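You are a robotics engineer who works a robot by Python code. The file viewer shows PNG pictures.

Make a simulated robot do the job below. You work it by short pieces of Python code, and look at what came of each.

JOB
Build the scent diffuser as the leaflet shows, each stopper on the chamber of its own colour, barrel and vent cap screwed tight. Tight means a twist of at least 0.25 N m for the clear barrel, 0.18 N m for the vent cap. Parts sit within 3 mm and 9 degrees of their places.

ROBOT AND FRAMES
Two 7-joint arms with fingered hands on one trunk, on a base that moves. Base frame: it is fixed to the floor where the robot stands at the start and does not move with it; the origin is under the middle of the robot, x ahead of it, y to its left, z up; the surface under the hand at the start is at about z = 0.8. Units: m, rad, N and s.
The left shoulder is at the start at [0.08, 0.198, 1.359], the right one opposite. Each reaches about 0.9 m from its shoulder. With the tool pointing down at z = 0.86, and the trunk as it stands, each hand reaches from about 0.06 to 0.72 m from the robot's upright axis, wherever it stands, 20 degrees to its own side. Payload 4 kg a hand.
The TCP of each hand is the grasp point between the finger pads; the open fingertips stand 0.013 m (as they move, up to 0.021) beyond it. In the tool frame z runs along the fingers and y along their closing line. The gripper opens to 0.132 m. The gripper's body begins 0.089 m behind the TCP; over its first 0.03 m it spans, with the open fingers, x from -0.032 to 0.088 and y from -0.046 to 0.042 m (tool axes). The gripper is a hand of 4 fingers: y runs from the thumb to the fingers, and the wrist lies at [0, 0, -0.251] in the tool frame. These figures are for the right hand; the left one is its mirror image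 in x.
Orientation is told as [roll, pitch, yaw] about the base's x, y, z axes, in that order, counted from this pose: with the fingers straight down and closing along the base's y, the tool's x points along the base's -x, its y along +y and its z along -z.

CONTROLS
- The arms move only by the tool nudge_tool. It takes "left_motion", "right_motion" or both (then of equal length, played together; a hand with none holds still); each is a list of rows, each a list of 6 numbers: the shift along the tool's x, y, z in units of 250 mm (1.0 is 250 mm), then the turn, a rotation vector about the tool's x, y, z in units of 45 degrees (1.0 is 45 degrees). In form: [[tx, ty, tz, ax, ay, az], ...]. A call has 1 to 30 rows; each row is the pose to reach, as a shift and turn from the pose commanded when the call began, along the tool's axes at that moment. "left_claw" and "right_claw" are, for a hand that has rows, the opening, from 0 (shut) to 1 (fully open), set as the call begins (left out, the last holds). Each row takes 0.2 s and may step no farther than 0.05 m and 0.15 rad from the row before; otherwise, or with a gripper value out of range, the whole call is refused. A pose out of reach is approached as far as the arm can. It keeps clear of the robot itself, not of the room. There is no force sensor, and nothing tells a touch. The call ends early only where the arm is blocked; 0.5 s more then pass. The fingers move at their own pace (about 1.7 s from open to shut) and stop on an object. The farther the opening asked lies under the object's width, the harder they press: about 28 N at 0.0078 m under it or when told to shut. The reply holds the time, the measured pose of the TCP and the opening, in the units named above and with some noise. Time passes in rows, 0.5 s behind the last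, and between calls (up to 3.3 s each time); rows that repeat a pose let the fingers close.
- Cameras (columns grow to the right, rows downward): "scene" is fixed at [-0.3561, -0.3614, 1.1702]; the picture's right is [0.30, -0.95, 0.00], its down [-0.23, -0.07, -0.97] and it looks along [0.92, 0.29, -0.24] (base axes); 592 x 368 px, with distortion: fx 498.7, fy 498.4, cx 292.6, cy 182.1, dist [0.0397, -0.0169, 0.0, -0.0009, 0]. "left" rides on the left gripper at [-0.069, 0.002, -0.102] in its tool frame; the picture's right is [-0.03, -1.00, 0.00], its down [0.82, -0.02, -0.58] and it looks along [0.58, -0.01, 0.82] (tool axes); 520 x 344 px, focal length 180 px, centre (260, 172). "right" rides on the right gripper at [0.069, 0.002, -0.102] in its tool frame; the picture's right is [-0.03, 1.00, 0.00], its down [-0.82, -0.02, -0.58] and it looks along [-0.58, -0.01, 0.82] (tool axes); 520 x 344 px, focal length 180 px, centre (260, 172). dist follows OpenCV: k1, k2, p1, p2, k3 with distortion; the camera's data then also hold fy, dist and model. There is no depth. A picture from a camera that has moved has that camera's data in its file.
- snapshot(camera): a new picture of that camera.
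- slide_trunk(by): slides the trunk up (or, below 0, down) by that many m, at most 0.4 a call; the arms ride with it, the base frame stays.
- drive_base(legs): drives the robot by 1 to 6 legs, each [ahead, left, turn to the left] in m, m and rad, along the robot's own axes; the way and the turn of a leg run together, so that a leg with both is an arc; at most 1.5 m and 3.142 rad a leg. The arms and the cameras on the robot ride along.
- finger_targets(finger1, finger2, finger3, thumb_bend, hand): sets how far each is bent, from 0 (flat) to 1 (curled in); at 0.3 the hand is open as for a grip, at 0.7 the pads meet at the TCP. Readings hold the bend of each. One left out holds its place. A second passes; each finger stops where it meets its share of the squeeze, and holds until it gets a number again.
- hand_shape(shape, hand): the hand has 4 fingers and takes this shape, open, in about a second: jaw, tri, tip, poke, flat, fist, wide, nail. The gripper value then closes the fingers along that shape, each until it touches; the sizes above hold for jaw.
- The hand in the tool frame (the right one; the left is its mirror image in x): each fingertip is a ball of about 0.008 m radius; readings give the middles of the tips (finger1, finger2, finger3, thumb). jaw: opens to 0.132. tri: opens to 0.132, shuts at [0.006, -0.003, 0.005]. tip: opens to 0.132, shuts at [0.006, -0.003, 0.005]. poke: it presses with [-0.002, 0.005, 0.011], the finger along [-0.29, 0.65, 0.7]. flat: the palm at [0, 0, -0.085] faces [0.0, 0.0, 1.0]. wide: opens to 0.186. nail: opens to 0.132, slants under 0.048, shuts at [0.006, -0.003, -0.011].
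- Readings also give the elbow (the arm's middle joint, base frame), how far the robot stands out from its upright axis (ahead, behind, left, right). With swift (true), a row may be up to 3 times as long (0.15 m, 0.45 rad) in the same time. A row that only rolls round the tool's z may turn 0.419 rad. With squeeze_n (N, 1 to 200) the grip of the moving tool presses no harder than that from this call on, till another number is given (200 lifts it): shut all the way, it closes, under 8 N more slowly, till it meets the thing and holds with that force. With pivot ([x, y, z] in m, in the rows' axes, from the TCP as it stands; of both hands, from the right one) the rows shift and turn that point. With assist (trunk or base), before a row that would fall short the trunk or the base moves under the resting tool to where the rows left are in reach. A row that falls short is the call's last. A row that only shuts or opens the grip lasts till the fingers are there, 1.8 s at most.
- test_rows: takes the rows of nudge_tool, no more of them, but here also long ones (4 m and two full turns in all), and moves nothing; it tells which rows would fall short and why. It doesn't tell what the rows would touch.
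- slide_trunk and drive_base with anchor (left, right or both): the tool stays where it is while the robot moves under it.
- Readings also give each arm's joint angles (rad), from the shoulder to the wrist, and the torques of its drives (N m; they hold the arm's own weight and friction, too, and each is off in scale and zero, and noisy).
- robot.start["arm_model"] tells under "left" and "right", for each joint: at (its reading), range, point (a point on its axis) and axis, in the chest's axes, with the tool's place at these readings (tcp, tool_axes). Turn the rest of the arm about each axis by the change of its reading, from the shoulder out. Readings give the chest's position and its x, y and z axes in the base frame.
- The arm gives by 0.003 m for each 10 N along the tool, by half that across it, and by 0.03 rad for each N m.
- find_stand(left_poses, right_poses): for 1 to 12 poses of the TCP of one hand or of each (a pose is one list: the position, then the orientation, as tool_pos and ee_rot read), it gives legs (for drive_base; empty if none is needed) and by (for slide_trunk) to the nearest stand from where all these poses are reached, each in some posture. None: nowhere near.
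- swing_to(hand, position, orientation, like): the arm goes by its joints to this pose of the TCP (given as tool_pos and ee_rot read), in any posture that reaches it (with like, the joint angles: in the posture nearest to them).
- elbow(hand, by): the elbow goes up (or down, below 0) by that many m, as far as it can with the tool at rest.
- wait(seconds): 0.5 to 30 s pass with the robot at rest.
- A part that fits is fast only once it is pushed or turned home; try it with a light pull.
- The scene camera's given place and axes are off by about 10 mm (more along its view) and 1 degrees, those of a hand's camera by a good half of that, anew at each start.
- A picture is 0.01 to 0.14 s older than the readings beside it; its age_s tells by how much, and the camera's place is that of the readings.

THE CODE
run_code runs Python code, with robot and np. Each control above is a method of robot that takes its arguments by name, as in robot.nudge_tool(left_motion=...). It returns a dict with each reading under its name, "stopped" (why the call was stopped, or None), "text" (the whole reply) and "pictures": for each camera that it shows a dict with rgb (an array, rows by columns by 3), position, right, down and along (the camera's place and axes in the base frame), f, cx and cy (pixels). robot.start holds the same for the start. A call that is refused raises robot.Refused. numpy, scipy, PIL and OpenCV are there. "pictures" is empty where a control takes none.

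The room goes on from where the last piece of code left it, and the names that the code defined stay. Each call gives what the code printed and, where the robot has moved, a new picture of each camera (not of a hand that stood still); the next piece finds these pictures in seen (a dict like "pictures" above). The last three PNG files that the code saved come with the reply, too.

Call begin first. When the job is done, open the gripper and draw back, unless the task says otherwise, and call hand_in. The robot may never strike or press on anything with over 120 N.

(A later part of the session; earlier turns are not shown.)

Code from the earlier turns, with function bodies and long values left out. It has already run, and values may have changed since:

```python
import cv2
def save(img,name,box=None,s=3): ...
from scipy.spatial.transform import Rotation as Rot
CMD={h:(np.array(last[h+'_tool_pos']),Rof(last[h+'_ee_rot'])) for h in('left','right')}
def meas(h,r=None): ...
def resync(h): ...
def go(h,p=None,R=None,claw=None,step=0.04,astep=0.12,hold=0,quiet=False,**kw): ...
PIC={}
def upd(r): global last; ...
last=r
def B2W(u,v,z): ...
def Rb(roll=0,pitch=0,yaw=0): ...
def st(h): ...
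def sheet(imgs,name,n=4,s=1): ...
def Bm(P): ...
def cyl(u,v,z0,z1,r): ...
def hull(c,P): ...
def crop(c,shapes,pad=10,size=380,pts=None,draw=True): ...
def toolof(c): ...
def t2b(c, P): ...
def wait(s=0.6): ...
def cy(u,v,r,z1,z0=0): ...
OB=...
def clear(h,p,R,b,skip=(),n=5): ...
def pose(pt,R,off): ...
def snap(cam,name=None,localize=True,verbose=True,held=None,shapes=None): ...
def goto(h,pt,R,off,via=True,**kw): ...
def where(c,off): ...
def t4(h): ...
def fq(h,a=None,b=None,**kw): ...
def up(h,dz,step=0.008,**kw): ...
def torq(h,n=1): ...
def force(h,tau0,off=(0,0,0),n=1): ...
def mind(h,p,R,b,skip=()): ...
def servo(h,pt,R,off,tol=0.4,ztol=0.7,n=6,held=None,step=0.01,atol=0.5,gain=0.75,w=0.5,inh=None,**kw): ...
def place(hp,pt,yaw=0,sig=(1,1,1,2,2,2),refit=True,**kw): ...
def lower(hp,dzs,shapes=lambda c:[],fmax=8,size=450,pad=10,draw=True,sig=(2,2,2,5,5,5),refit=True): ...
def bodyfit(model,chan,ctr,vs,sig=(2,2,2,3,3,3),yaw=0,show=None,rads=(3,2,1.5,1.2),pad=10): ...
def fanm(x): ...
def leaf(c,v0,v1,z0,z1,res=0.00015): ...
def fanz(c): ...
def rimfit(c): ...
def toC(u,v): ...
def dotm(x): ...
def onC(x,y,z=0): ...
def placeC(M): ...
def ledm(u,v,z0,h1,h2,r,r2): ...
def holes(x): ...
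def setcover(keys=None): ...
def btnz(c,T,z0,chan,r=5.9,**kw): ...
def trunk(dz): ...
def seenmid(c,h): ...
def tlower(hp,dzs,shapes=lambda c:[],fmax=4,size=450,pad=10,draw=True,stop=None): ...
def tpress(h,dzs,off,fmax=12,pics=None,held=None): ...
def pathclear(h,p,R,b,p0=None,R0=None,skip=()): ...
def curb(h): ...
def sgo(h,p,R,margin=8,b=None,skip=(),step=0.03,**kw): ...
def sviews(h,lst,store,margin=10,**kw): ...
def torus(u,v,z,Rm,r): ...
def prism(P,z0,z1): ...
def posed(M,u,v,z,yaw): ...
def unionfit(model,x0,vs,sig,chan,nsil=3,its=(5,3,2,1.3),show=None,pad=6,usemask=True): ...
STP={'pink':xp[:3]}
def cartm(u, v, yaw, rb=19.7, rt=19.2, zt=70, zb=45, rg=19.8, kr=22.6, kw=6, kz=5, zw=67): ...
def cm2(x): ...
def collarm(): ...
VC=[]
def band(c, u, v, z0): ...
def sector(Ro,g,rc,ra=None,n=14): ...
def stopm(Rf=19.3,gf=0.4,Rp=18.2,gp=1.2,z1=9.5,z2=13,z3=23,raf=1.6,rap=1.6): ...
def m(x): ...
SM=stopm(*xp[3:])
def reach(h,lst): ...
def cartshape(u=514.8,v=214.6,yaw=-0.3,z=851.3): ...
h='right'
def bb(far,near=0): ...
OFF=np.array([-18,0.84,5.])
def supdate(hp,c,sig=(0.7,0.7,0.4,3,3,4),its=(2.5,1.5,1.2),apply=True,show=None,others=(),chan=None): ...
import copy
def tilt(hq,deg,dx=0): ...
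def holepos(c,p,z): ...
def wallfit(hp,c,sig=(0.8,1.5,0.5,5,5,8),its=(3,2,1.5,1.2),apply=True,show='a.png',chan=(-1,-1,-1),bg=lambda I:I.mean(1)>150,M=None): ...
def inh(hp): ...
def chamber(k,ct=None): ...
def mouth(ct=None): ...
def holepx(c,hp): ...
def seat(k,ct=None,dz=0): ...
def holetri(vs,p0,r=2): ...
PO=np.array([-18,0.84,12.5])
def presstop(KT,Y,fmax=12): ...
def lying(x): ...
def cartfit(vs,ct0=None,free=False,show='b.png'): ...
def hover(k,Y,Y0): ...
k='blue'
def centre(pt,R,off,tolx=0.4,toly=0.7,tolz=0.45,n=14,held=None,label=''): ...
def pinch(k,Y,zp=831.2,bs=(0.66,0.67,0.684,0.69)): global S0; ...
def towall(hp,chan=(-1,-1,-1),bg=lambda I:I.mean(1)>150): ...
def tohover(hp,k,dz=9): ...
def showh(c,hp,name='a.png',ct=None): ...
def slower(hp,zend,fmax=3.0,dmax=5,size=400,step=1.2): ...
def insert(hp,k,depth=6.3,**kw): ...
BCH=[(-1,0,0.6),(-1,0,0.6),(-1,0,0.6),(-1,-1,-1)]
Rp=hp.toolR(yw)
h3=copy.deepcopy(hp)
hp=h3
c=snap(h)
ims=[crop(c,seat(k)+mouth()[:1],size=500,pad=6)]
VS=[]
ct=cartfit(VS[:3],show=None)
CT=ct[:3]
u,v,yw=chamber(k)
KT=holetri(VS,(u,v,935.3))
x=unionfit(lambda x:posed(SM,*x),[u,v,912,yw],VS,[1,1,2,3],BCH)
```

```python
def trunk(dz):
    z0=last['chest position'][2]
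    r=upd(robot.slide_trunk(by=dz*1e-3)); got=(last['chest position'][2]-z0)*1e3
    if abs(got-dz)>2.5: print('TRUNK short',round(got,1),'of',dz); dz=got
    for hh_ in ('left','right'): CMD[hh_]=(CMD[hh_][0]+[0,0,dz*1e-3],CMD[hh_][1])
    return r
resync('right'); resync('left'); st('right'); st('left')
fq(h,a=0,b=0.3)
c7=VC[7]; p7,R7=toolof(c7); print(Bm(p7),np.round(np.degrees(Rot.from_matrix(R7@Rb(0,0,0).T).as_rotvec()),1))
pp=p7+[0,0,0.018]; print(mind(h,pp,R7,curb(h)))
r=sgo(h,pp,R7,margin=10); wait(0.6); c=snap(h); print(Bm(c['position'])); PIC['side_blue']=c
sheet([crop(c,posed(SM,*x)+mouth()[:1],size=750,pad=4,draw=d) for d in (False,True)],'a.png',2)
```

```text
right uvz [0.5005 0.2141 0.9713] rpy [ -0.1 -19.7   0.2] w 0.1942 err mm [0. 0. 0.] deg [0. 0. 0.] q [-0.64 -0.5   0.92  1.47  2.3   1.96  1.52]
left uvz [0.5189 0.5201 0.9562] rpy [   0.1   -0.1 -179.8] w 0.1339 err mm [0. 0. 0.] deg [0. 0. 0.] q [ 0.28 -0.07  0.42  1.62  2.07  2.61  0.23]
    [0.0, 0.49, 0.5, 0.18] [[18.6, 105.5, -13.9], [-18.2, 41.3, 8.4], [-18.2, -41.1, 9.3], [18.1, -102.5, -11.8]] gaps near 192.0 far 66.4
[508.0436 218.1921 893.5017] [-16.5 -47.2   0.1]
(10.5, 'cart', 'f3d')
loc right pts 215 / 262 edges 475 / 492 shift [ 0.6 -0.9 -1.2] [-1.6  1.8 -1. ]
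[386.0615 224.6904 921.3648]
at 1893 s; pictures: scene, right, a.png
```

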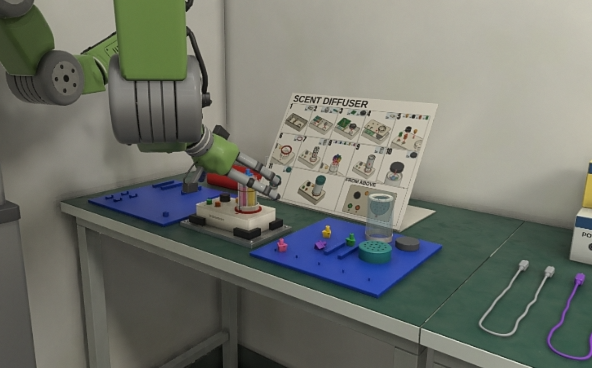

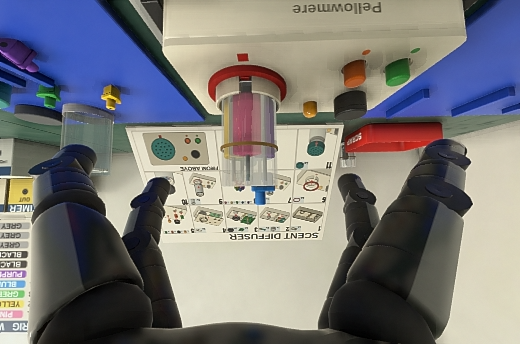

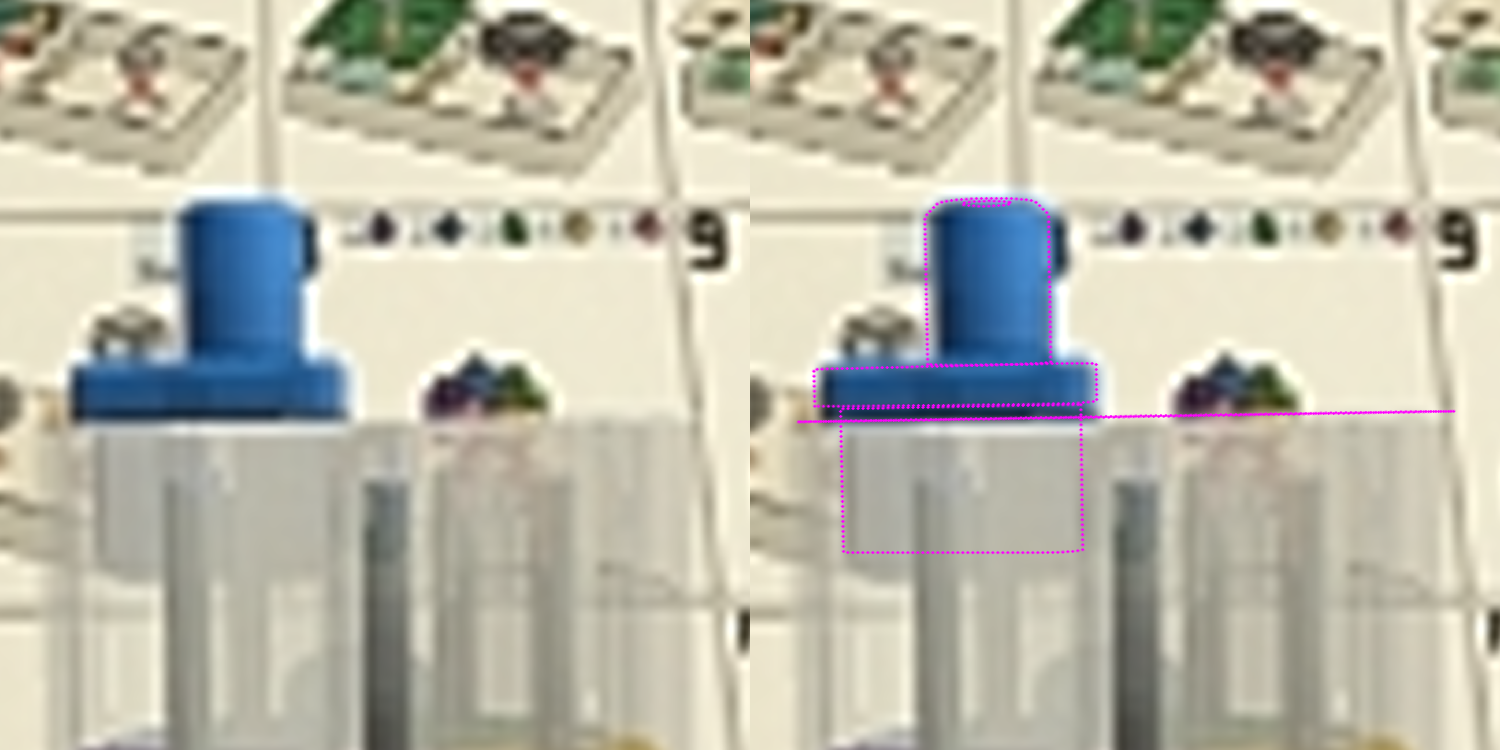

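```python
ZM=921.6
up(h,75,step=0.02); sgo(h,B2W(0.506,0.222,0.975),Rb(0,0,0),margin=10)
trunk(-12)
go(h,claw=0,hold=1,squeeze_n=40,quiet=True); wait(1.0); t4(h)
KT=np.array([524.0,222.55,935.5]); R=Rb(0,0,0)
c=servo(h,(KT[0],KT[1],KT[2]+10),R,PO,tol=1,ztol=1,n=3)
c=centre((KT[0],KT[1],KT[2]+3),R,PO,tolx=0.5,toly=0.6,tolz=1)
c,tot=tpress(h,[3,2,2,2,1.5,1.5,1.5,1.5,1,1,1],PO,fmax=19,pics=lambda c:[cyl(*CT[:2],915,937,22)]); print(tot); t4(h)
```

```text
[0.71, 0.71, 0.72, 0.7] [[19.0, 5.4, 5.5], [-18.1, 6.2, 4.4], [-17.7, -3.0, 4.2], [18.5, -4.5, 4.4]] gaps near -6.0 far -6.8
  servo err [0.27 0.18 0.62] [ 0.23 -0.37  0.02]
  e(tool) [-0.76  0.48  0.23];  e(tool) [-0.51  0.13  0.18];  e(tool) [ 0.79  0.38 -0.25];  e(tool) [ 0.02 -0.32  0.28];
dz 3 pt [524.5 222.5 936. ] defl [0.4 0.2 0.6] F [0. 0. 2.] tips [[5.0, 6.0], [6.0, 4.0], [-3.0, 4.0], [-4.0, 4.0]]
dz 5 pt [524.6 222.5 935.9] defl [0.5 0.2 2.5] F [-1. -1.  7.] tips [[7.0, 5.0], [7.0, 5.0], [-3.0, 4.0], [-4.0, 4.0]]
dz 7 pt [524.9 222.3 935.6] defl [0.7 0.1 4.1] F [-1. -1. 10.] tips [[6.0, 6.0], [8.0, 5.0], [-3.0, 4.0], [-5.0, 6.0]]
dz 9 pt [525.1 222.7 934.8] defl [0.9 0.5 5.2] F [-0. -1. 13.] tips [[6.0, 5.0], [8.0, 5.0], [-2.0, 3.0], [-4.0, 5.0]]
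dz 10.5 pt [525.  222.5 934.2] defl [0.8 0.3 6.2] F [-1. -1. 14.] tips [[6.0, 5.0], [8.0, 5.0], [-2.0, 3.0], [-3.0, 5.0]]
dz 12.0 pt [525.4 222.9 934.1] defl [1.2 0.7 7.6] F [-1. -1. 16.] tips [[6.0, 5.0], [8.0, 5.0], [-2.0, 3.0], [-3.0, 5.0]]
dz 13.5 pt [525.5 222.8 934. ] defl [1.2 0.6 8.9] F [-2. -1. 20.] tips [[6.0, 5.0], [8.0, 5.0], [-2.0, 3.0], [-3.0, 5.0]]
13.5
    [0.71, 0.71, 0.73, 0.7] [[18.3, 5.7, 5.1], [-18.0, 7.6, 5.0], [-18.3, -2.0, 3.2], [19.3, -2.7, 5.4]] gaps near -7.5 far -6.2
at 1919 s; pictures: scene, right, left, a.png
```

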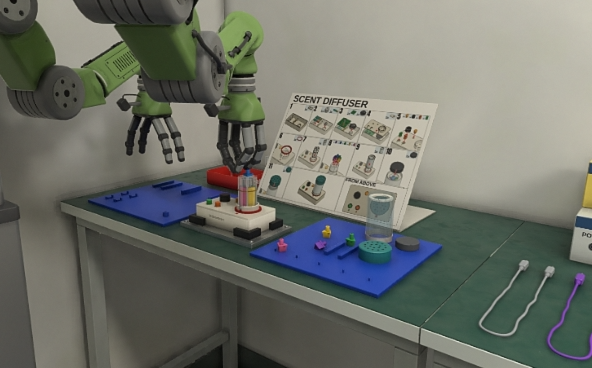

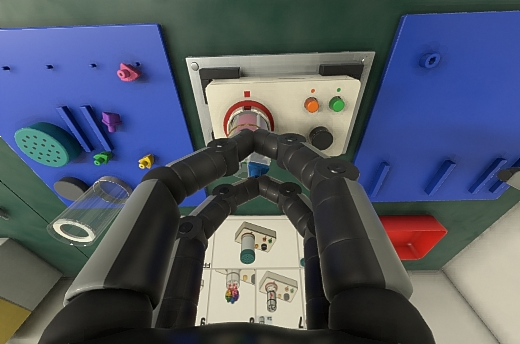

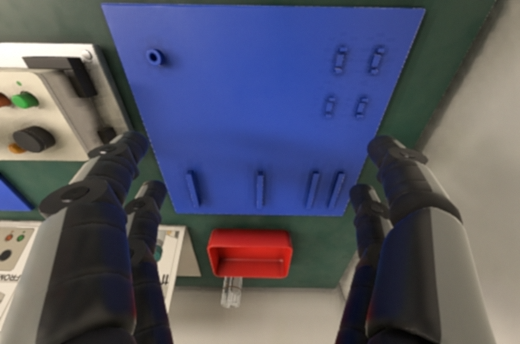

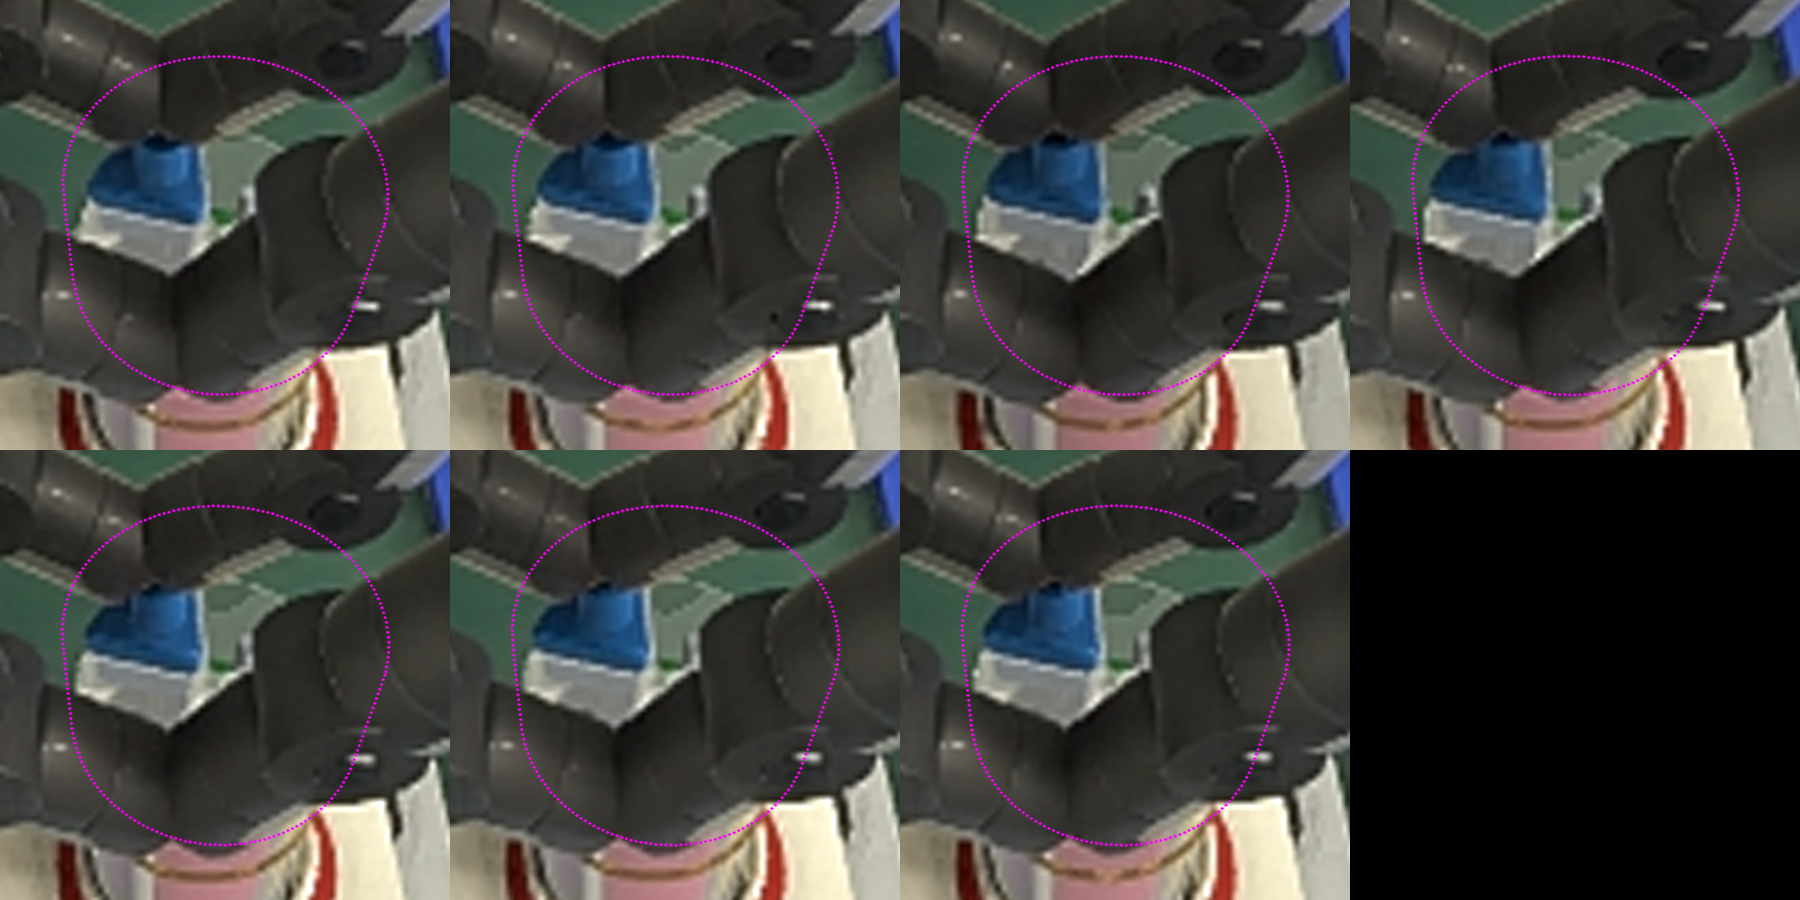

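```python
trunk(tot); up(h,10,step=0.005)
go(h,claw=0.2,hold=1,squeeze_n=12,quiet=True); fq(h,a=0,b=0.645); wait(1.5); t4(h)
c=snap(h); KT2=holepos(c,KT,935.5); print(KT2)
c=centre((KT2[0],KT2[1],934.3),R,OFF,tolx=0.6,toly=0.8,tolz=0.6)
sh=lambda c:[cyl(*CT[:2],862,937,22)]
ims=[crop(c,sh(c),size=500,draw=False,pad=3)]
for b in (0.66,0.672,0.684,0.688): fq(h,b=b)
c=snap(h,verbose=False); ims.append(crop(c,sh(c),size=500,draw=False,pad=3))
trunk(3.5); wait(0.6); c=snap(h,verbose=False); ims.append(crop(c,sh(c),size=500,draw=False,pad=3)); t4(h); s=snap('scene')
trunk(-3); fq(h,b=0.65); wait(0.5); c=snap(h,verbose=False); ims.append(crop(c,sh(c),size=500,draw=False,pad=3))
sheet(ims,'a.png',2,s=1.4); save(s['rgb'],'b.png',(215,145,285,215),10)
```

```text
TRUNK short 9.6 of 13.5
    [0.46, 0.64, 0.64, 0.41] [[18.0, 47.0, 8.0], [-17.7, 18.0, 5.3], [-18.6, -17.9, 4.8], [18.5, -64.3, 3.9]] gaps near 95.4 far 19.9
    [0.22, 0.64, 0.64, 0.34] [[17.7, 82.7, -3.0], [-17.7, 18.0, 5.3], [-18.6, -17.9, 4.8], [18.9, -88.2, -4.1]] gaps near 154.9 far 19.9
loc right pts 156 / 178 edges 496 / 635 shift [-0.2  0.  -0.2] [-0.1 -0.  -0.9]
[524.2699 222.7837 935.5   ]
  e(tool) [ 0.18  0.39 -2.62];  e(tool) [ 0.26  0.01 -0.57];
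    [0.01, 0.66, 0.66, 0.14] [[17.8, 102.9, -13.4], [-18.3, 15.0, 4.8], [-17.6, -14.8, 5.1], [18.8, -103.6, -12.8]] gaps near 190.5 far 13.8
    [0.0, 0.67, 0.67, 0.14] [[17.8, 102.9, -13.4], [-18.7, 12.9, 5.4], [-18.0, -13.3, 5.2], [19.0, -104.2, -14.3]] gaps near 191.1 far 10.2
    [0.0, 0.68, 0.68, 0.15] [[17.8, 102.9, -13.4], [-18.5, 11.9, 4.9], [-17.7, -12.1, 5.5], [19.3, -104.1, -13.9]] gaps near 191.0 far 8.0
    [0.0, 0.68, 0.68, 0.15] [[17.8, 102.9, -13.4], [-18.5, 11.9, 4.9], [-18.0, -11.2, 5.3], [19.3, -104.1, -13.9]] gaps near 191.0 far 7.1
    [0.0, 0.68, 0.68, 0.15] [[17.8, 102.9, -13.4], [-18.5, 11.9, 4.9], [-18.0, -12.3, 4.5], [19.3, -104.1, -13.9]] gaps near 191.0 far 8.2
TRUNK short 0.0 of -3
    [0.0, 0.65, 0.65, 0.16] [[17.8, 102.9, -13.4], [-17.5, 16.6, 5.3], [-18.1, -15.9, 5.4], [18.5, -104.5, -13.3]] gaps near 191.4 far 16.5
at 1935 s; pictures: scene, right, left, a.png, b.png
```

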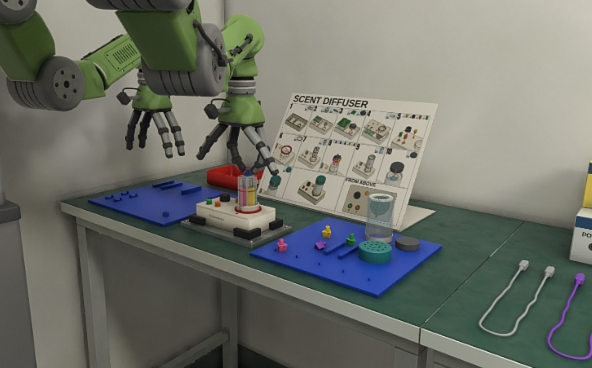

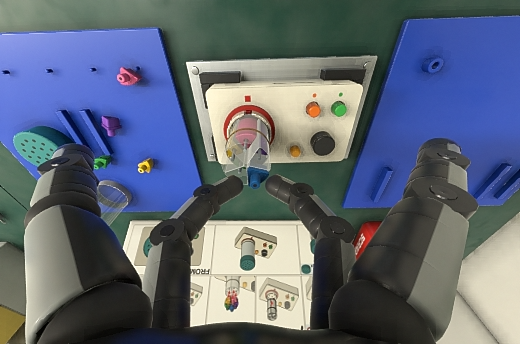

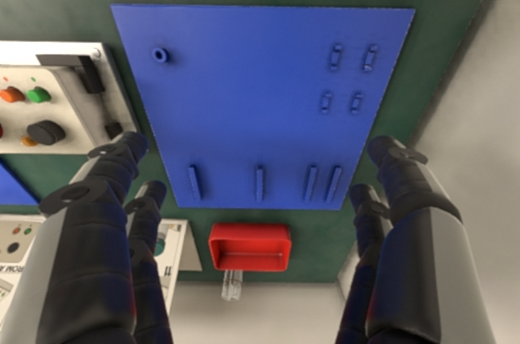

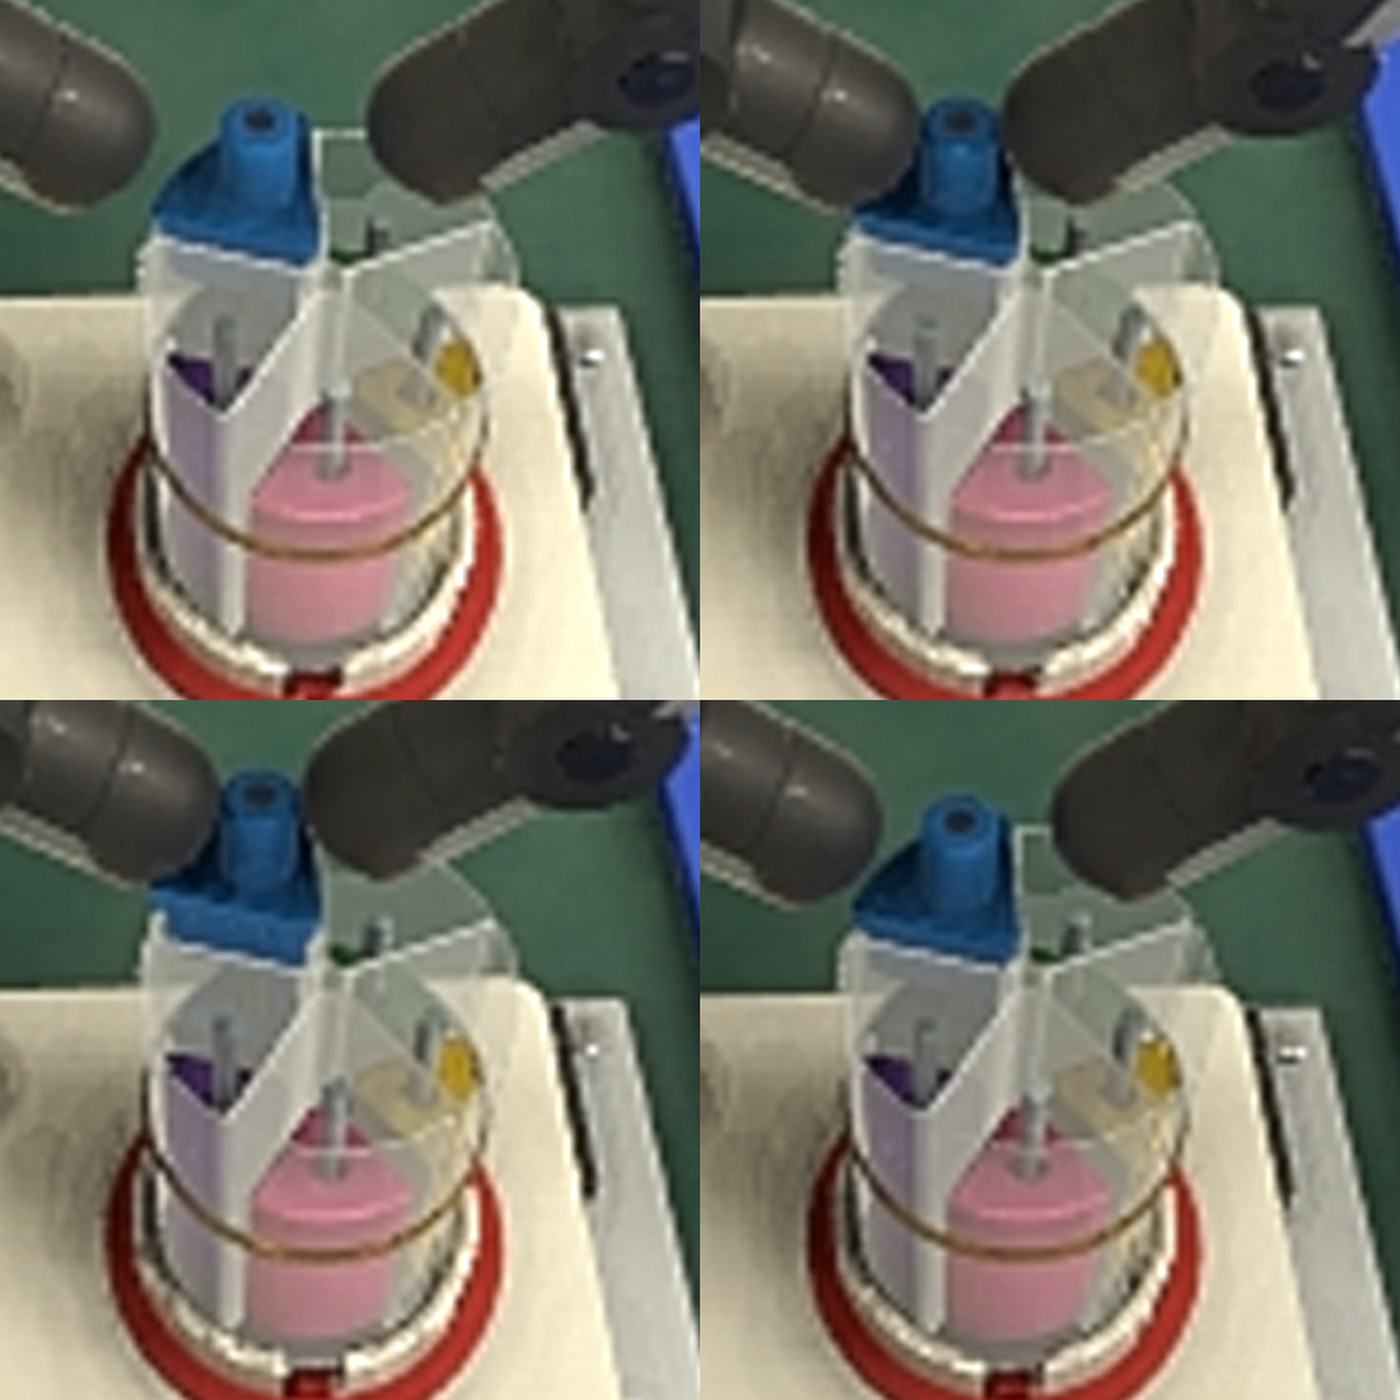

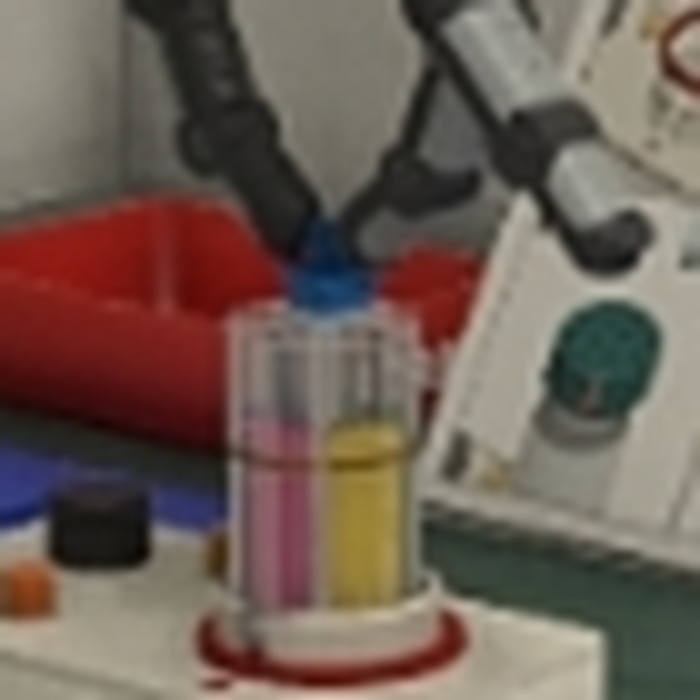

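```python
def trunk(dz):
    z0=meas('left')[0][2]
    r=upd(robot.slide_trunk(by=dz*1e-3)); got=(meas('left')[0][2]-z0)*1e3
    if abs(got-dz)>4 and dz>0: print('TRUNK short',round(got,1),'of',dz); dz=got
    for hh_ in ('left','right'): CMD[hh_]=(CMD[hh_][0]+[0,0,dz*1e-3],CMD[hh_][1])
    return r
resync('right'); resync('left')
up(h,45,step=0.01); print(last['chest position'])
OB['mat']; print(OB['mat'])
k='sgreen'; Y=-72
sgo(h,B2W(0.53,0.05,0.96),Rb(0,0,0))
x4,V=hover(k,Y,0)
clear(h,*pose((*STP[k][:2],831.2),Rb(0,0,Y),OFF),bb(0.645),skip=(k,k+'k','mat'))[:0]
```

```text
[0.1448, 0.1862, 1.4249]
('b', array([ 380, -400,    0]), array([900, 720, 809]))
    [0.0, 0.63, 0.63, 0.18] [[17.8, 102.9, -13.4], [-17.9, 20.1, 5.3], [-18.6, -19.2, 5.0], [18.5, -103.9, -13.0]] gaps near 190.8 far 23.3
loc right pts 65 / 82 edges 216 / 224 shift [-0.2  0.1 -1. ] [-1.2  0.2 -0.9]
loc right pts 29 / 33 edges 109 / 116 shift [0.2 0.2 0. ] [0.  0.2 0.1]
goal too tight (7.8, 'barrel', 'f2p')
skipped -72
fit [572.38  -5.01 183.02] n 26 med 0.14
fit [572.06  -4.9  183.43 809.5 ] n 168 med 0.16
hole [572.3371  -5.0868 831.7794] was [572.0184  -4.9608 183.0087]
clear [(5.3, 'railB', 'f3d'), (7.4, 'railA', 'f3d'), (8.2, 'barrel', 'f2p'), (18.3, 'cap', 'f3d'), (28.4, 'purple', 'f3d')]
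at 1944 s; pictures: scene, right, a.png
```

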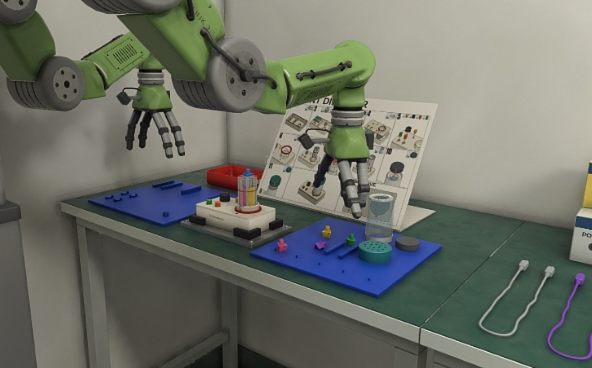

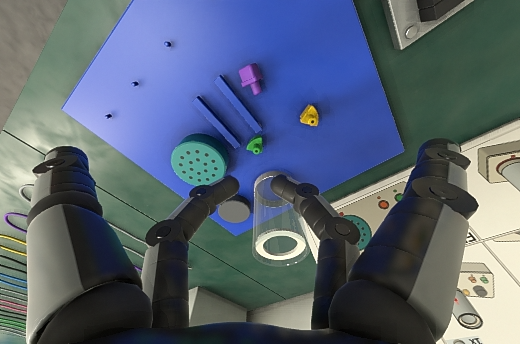

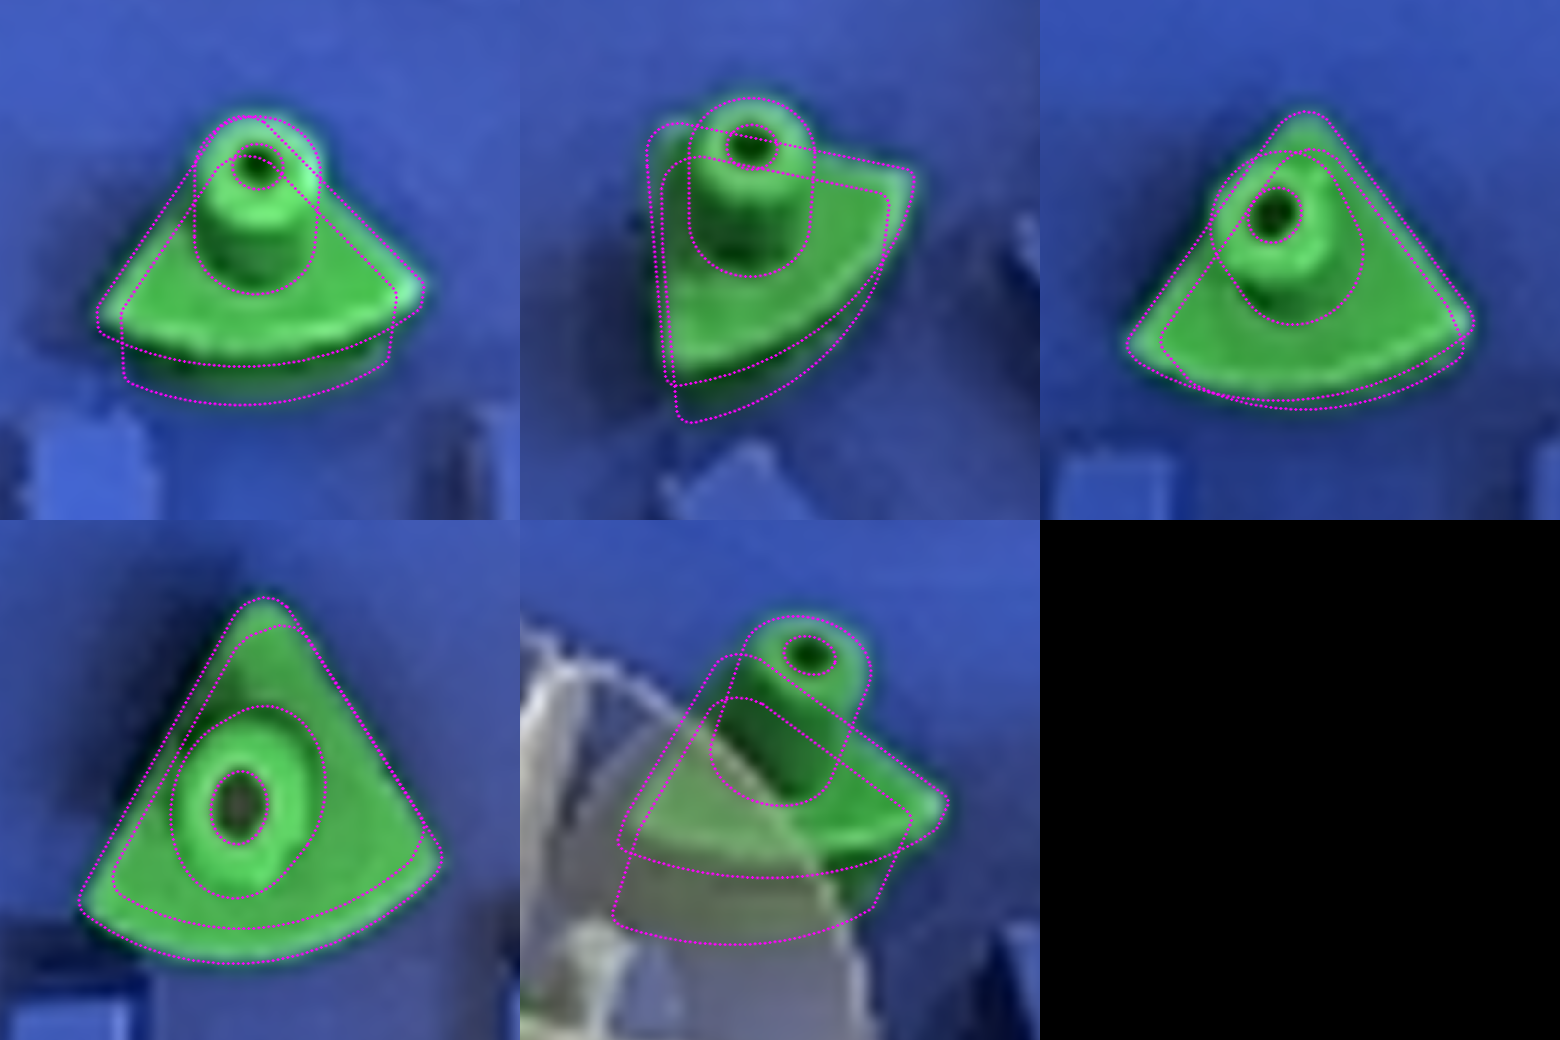

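```python
Y=-66; STP[k]=np.array([572.2,-5.0,183.2])
for dz in (25,12,0): print(mind(h,*pose((*STP[k][:2],831.2+dz),Rb(0,0,Y),OFF),bb(0.63 if dz else 0.645),skip=(k,k+'k','mat')))
r=sgo(h,*pose((*STP[k][:2],831.2+25),Rb(0,0,Y),OFF),margin=8,squeeze_n=6)
if r: hp=pinch(k,Y,zp=831.0,bs=(0.66,0.672,0.684,0.69))
```

```text
(12.3, 'barrel', 'f2p')
(12.3, 'barrel', 'f2p')
(4.2, 'railB', 'f3d')
    [0.0, 0.64, 0.64, 0.18] [[17.8, 102.9, -13.4], [-17.9, 18.9, 4.9], [-18.5, -18.2, 5.3], [18.5, -102.8, -12.9]] gaps near 189.7 far 21.1
  servo err [-0.9   2.13  0.9 ] [-0.05  0.22  0.11]
  servo err [ 0.12 -0.18 -0.69] [-0.02  0.24  0.12]
  e(tool) [-0.05 -0.42  1.03];  e(tool) [-0.31 -0.51  0.03];
    [0.0, 0.66, 0.66, 0.18] [[17.8, 102.9, -13.4], [-17.7, 15.3, 6.1], [-18.3, -14.6, 5.4], [17.7, -103.1, -12.2]] gaps near 190.0 far 13.9
    [0.0, 0.67, 0.67, 0.19] [[17.8, 102.9, -13.4], [-18.0, 13.1, 5.7], [-18.3, -13.5, 4.4], [17.7, -103.1, -12.2]] gaps near 190.0 far 10.6
    [0.0, 0.68, 0.68, 0.19] [[17.8, 102.9, -13.4], [-17.8, 11.9, 6.6], [-17.7, -12.0, 6.3], [17.7, -103.1, -12.2]] gaps near 190.0 far 7.9
    [0.0, 0.68, 0.68, 0.2] [[17.8, 102.9, -13.4], [-17.7, 11.1, 6.3], [-18.2, -9.4, 6.1], [17.7, -103.1, -12.2]] gaps near 190.0 far 4.5
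loc right pts 5 / 6 edges 15 / 16 shift [ 0.1  0.  -0. ] [-0.   0.2 -0.4]
part at [571.92  -5.1  813.01] rot [  -0.     -0.01 -176.77]
    [0.0, 0.68, 0.68, 0.2] [[17.8, 102.9, -13.4], [-17.7, 11.1, 6.3], [-18.2, -9.4, 6.1], [17.7, -103.1, -12.2]] gaps near 190.0 far 4.5
at 1957 s; pictures: scene, right, left, a.png
```

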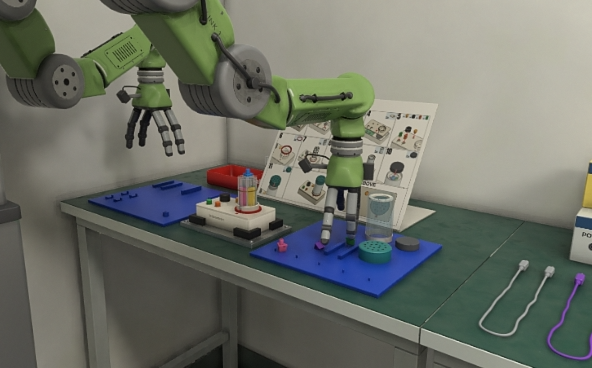

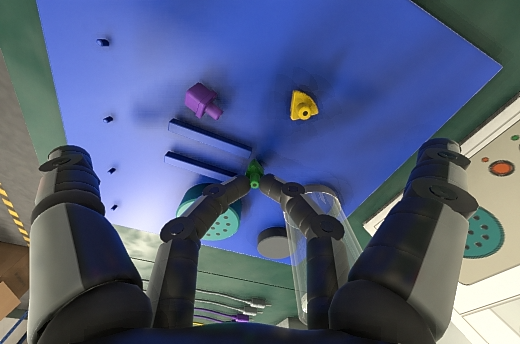

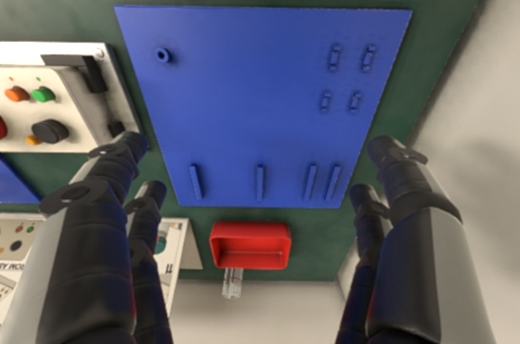

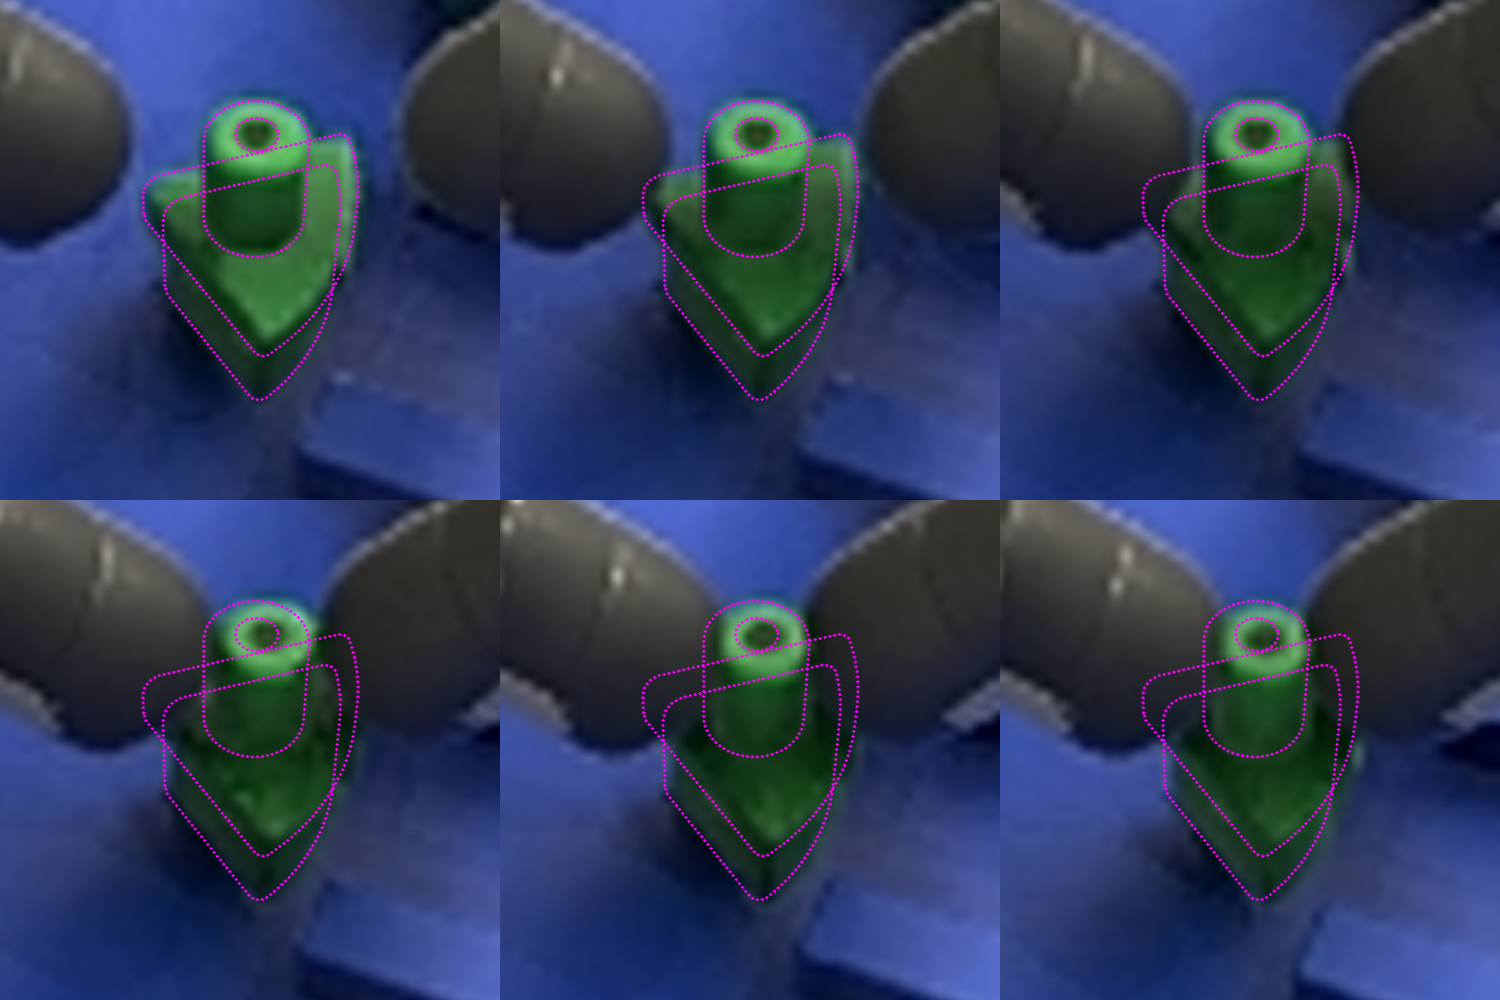

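```python
OB['bluein']=cy(524.1,222.6,4,935.5)
x=towall(hp)
CT=np.array([514.7,215.4,1.0])
if np.abs(x[[0,2]]).max()<1.5:
    V=tohover(hp,k); ct=cartfit(V,show='c.png'); showh(V[-1],hp); print(holepos(V[0],KT,935.5),holepos(V[-1],KT,935.5),chamber('blue',ct[:3])); t4(h)
```

```text
[0.0, 0.68, 0.68, 0.2] [[17.8, 102.9, -13.4], [-17.7, 11.1, 6.3], [-18.2, -9.4, 6.1], [17.7, -103.1, -12.2]] gaps near 190.0 far 4.5
foot [-17.71   1.44  26.77] knob top [-17.69   1.35   3.97] rot(level tool) [   0.23   -0.03 -110.92]
fit [ 1.06 -0.18 -0.18  0.66 -0.64  0.68] n 42 med 0.11
foot [-17.16   0.52  26.95] knob top [-16.99   0.75   4.16] rot(level tool) [  -0.6    -0.43 -110.24]
loc right pts 206 / 232 edges 254 / 301 shift [ 0.5  0.1 -0.4] [-0.8  0.9 -1.1]
right uvz [0.5236 0.1921 0.9839] rpy [ 0.6  0.2 75. ] w 0.1912 err mm [ 3.  -0.1  0.2] deg [ 0.2 -0.1 -0.2] q [-0.44 -0.34  1.28  0.84  2.34  2.25 -0.12]
  servo err [ 3.82 -1.26  2.12] [ 0.18 -0.09 -0.3 ]
  servo err [ 0.57 -0.37 -0.7 ] [ 0.15 -0.05 -0.31]
cart [514.8  215.11   1.63 917.98  11.6 ] n 7 med 0.38
[524.4926 222.5737 935.5   ] [525.0649 224.6328 935.5   ] (np.float64(523.9117119099494), np.float64(222.13234243698182), np.float64(37.62760876498339))
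    [0.0, 0.68, 0.68, 0.2] [[17.8, 102.9, -13.4], [-18.0, 10.1, 5.5], [-18.2, -9.4, 6.1], [17.7, -103.1, -12.2]] gaps near 190.0 far 3.5
at 1977 s; pictures: scene, right, b.png, c.png, a.png
```

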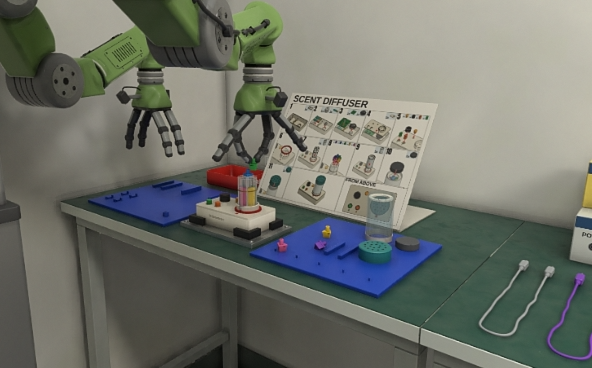

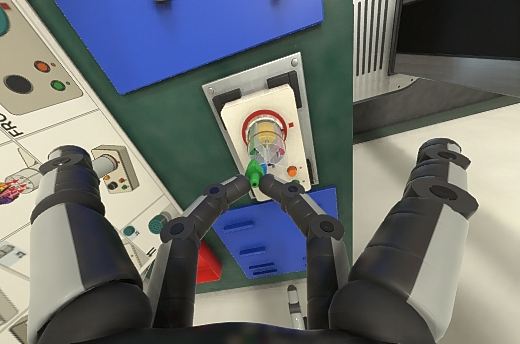

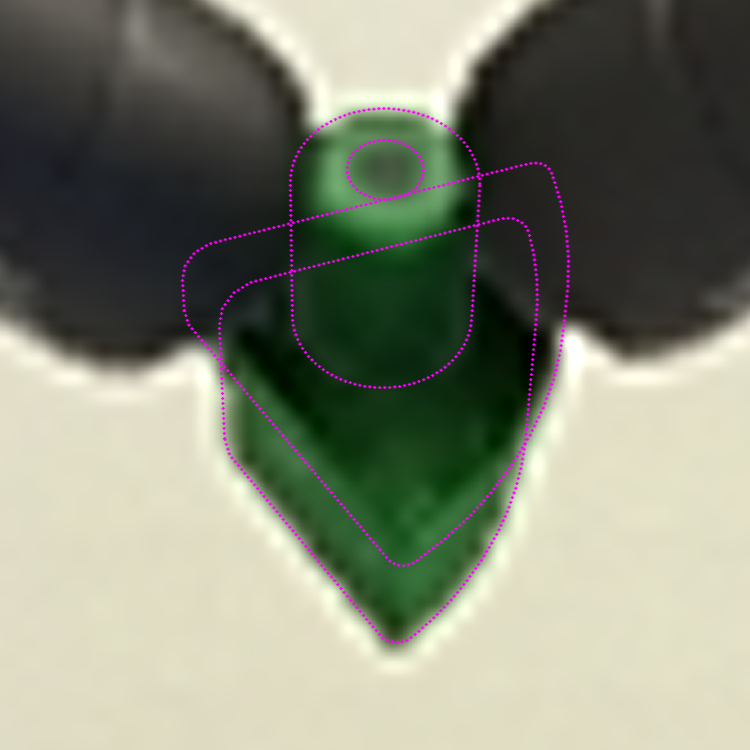

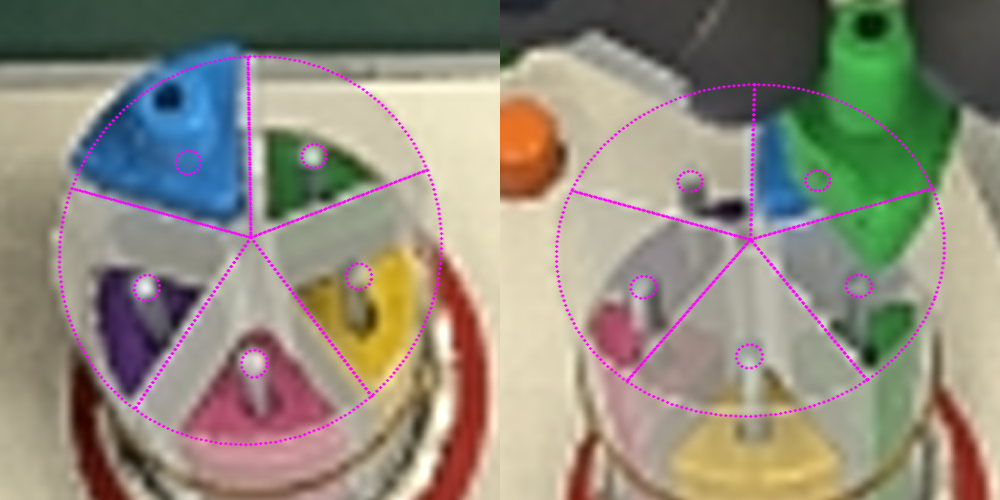

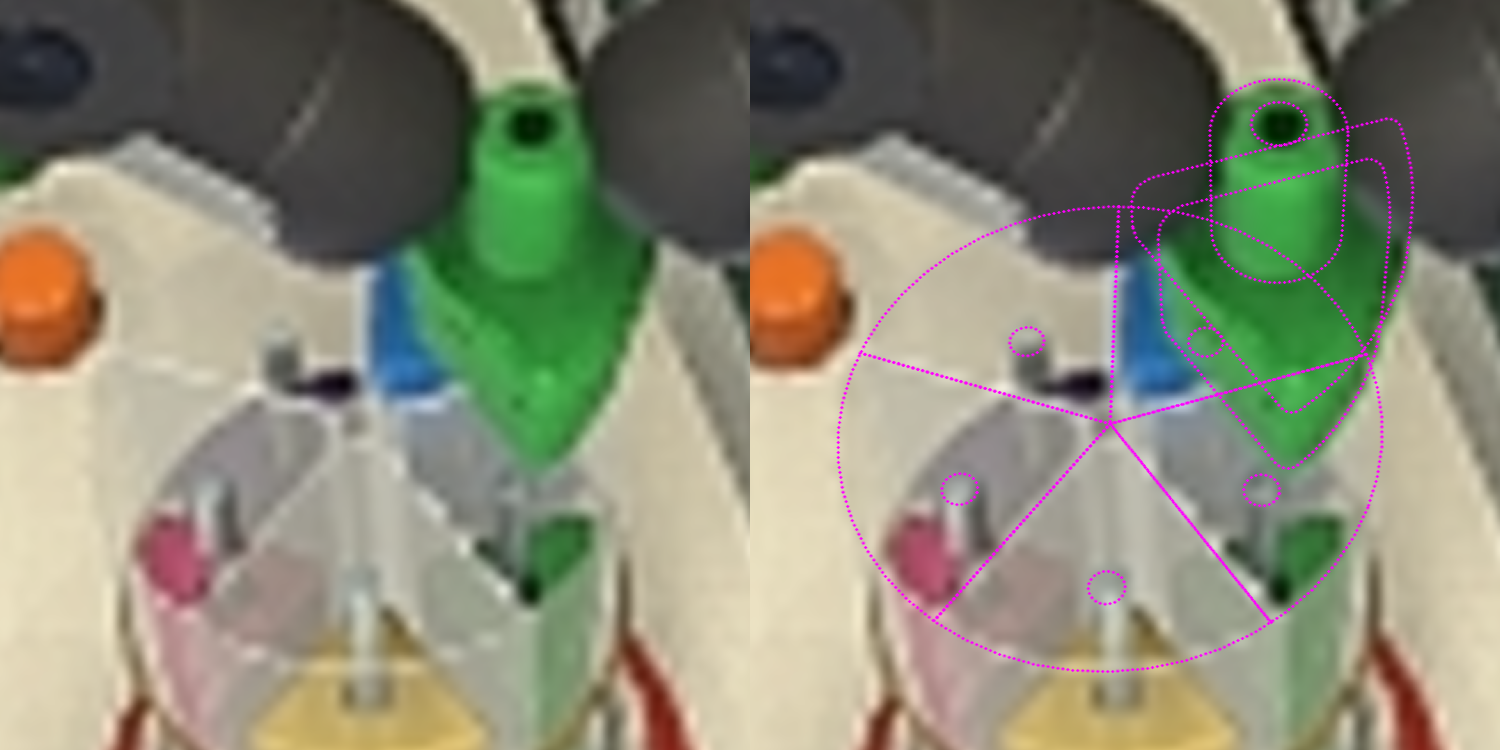

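```python
CT=np.array([514.85,215.2,1.3])
def insert(hp,k,depth=6.0,**kw):
    u,v,yw=chamber(k); Rp=hp.toolR(yw)
    c=centre((u,v,ZM+15),Rp,hp.o,tolx=0.6,toly=0.6,tolz=1.5,held=hp.mask(),n=5)
    c=centre((u,v,ZM+4.5),Rp,hp.o,tolx=0.3,toly=0.3,tolz=1.0,held=hp.mask(),n=22); hp.state(c); showh(c,hp,'b.png')
    if c['good']: return slower(hp,ZM-depth,**kw)
def slower(hp,zend,fmax=3.0,dmax=7.5,size=400,step=1.5):
    h=hp.h; tau0=torq(h,2); ims=[]; c=snap(h,verbose=False,held=hp.mask())
    m=np.zeros((344,520),np.uint8)
    for P in (hp.pts()[0],hp.pts()[2]): cv2.fillConvexPoly(m,np.round(hull(c,t2b(c,P))).astype(np.int32),1)
    m=cv2.erode(m,np.ones((3,3),np.uint8))>0; I0=c['rgb'].astype(float)[m]; tot=0
    for i in range(14):
        z=where(c,hp.o)[2]
        if z<zend+0.5: break
        dz=min(step,z-zend)
        r=trunk(-dz); tot+=dz; wait(0.5)
        c=snap(h,verbose=False,held=hp.mask()); F=force(h,tau0,hp.o); I=c['rgb'].astype(float)[m]; d=np.abs(I-I0).mean(); I0=I
        print('dz %.1f'%dz,'F',np.round(F,1),'chg %.1f'%d,end=' '); hp.state(c)
        S=[t2b(c,P) for P in hp.pts()]
        ims.append(crop(c,[S[0],S[1],S[3]]+mouth()[:1],size=size,pad=4))
        if np.linalg.norm(F)>fmax or r.get('stopped') or d>dmax: print('STOP'); break
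    if ims: sheet(ims,'a.png',min(4,len(ims)))
    c['tot']=tot; return c
c=insert(hp,k); t4(h)
```

```text
e(tool) [-0.7   0.68  0.56];  e(tool) [-0.39  0.51  1.31];
  e(tool) [ 0.04  1.38 -0.63];  e(tool) [ 0.48  0.35 -0.15];  e(tool) [ 0.42  0.36 -0.08];  e(tool) [-0.3  -0.49 -0.45];  e(tool) [ 0.38 -0.29  0.43];  e(tool) [-0.37  0.23 -0.17];  e(tool) [-0.35  0.24 -0.15];  e(tool) [-0.33  0.25 -0.17];  e(tool) [ 1.11 -0.37 -0.02];  e(tool) [-0.52 -0.43  0.65];  e(tool) [-0.57 -0.75  0.26];  e(tool) [ 0.11 -0.41 -0.16];  e(tool) [-0.55  0.21 -0.36];  e(tool) [0.13 0.53 0.21];  e(tool) [0.1  0.55 0.19];  e(tool) [-0.84 -0.26  0.67];  e(tool) [-0.04  0.09  0.41];
part at [524.22 208.71 925.69] rot [  0.14   0.02 -34.78]
dz 1.5 F [ 0.2  0.2 -0. ] chg 9.1 part at [524.44 208.87 924.2 ] rot [  0.1    0.03 -34.8 ]
STOP
    [0.0, 0.68, 0.68, 0.2] [[17.8, 102.9, -13.4], [-18.0, 10.1, 5.5], [-18.2, -9.4, 6.1], [17.7, -103.1, -12.2]] gaps near 190.0 far 3.5
at 1996 s; pictures: scene, right, b.png, a.png
```

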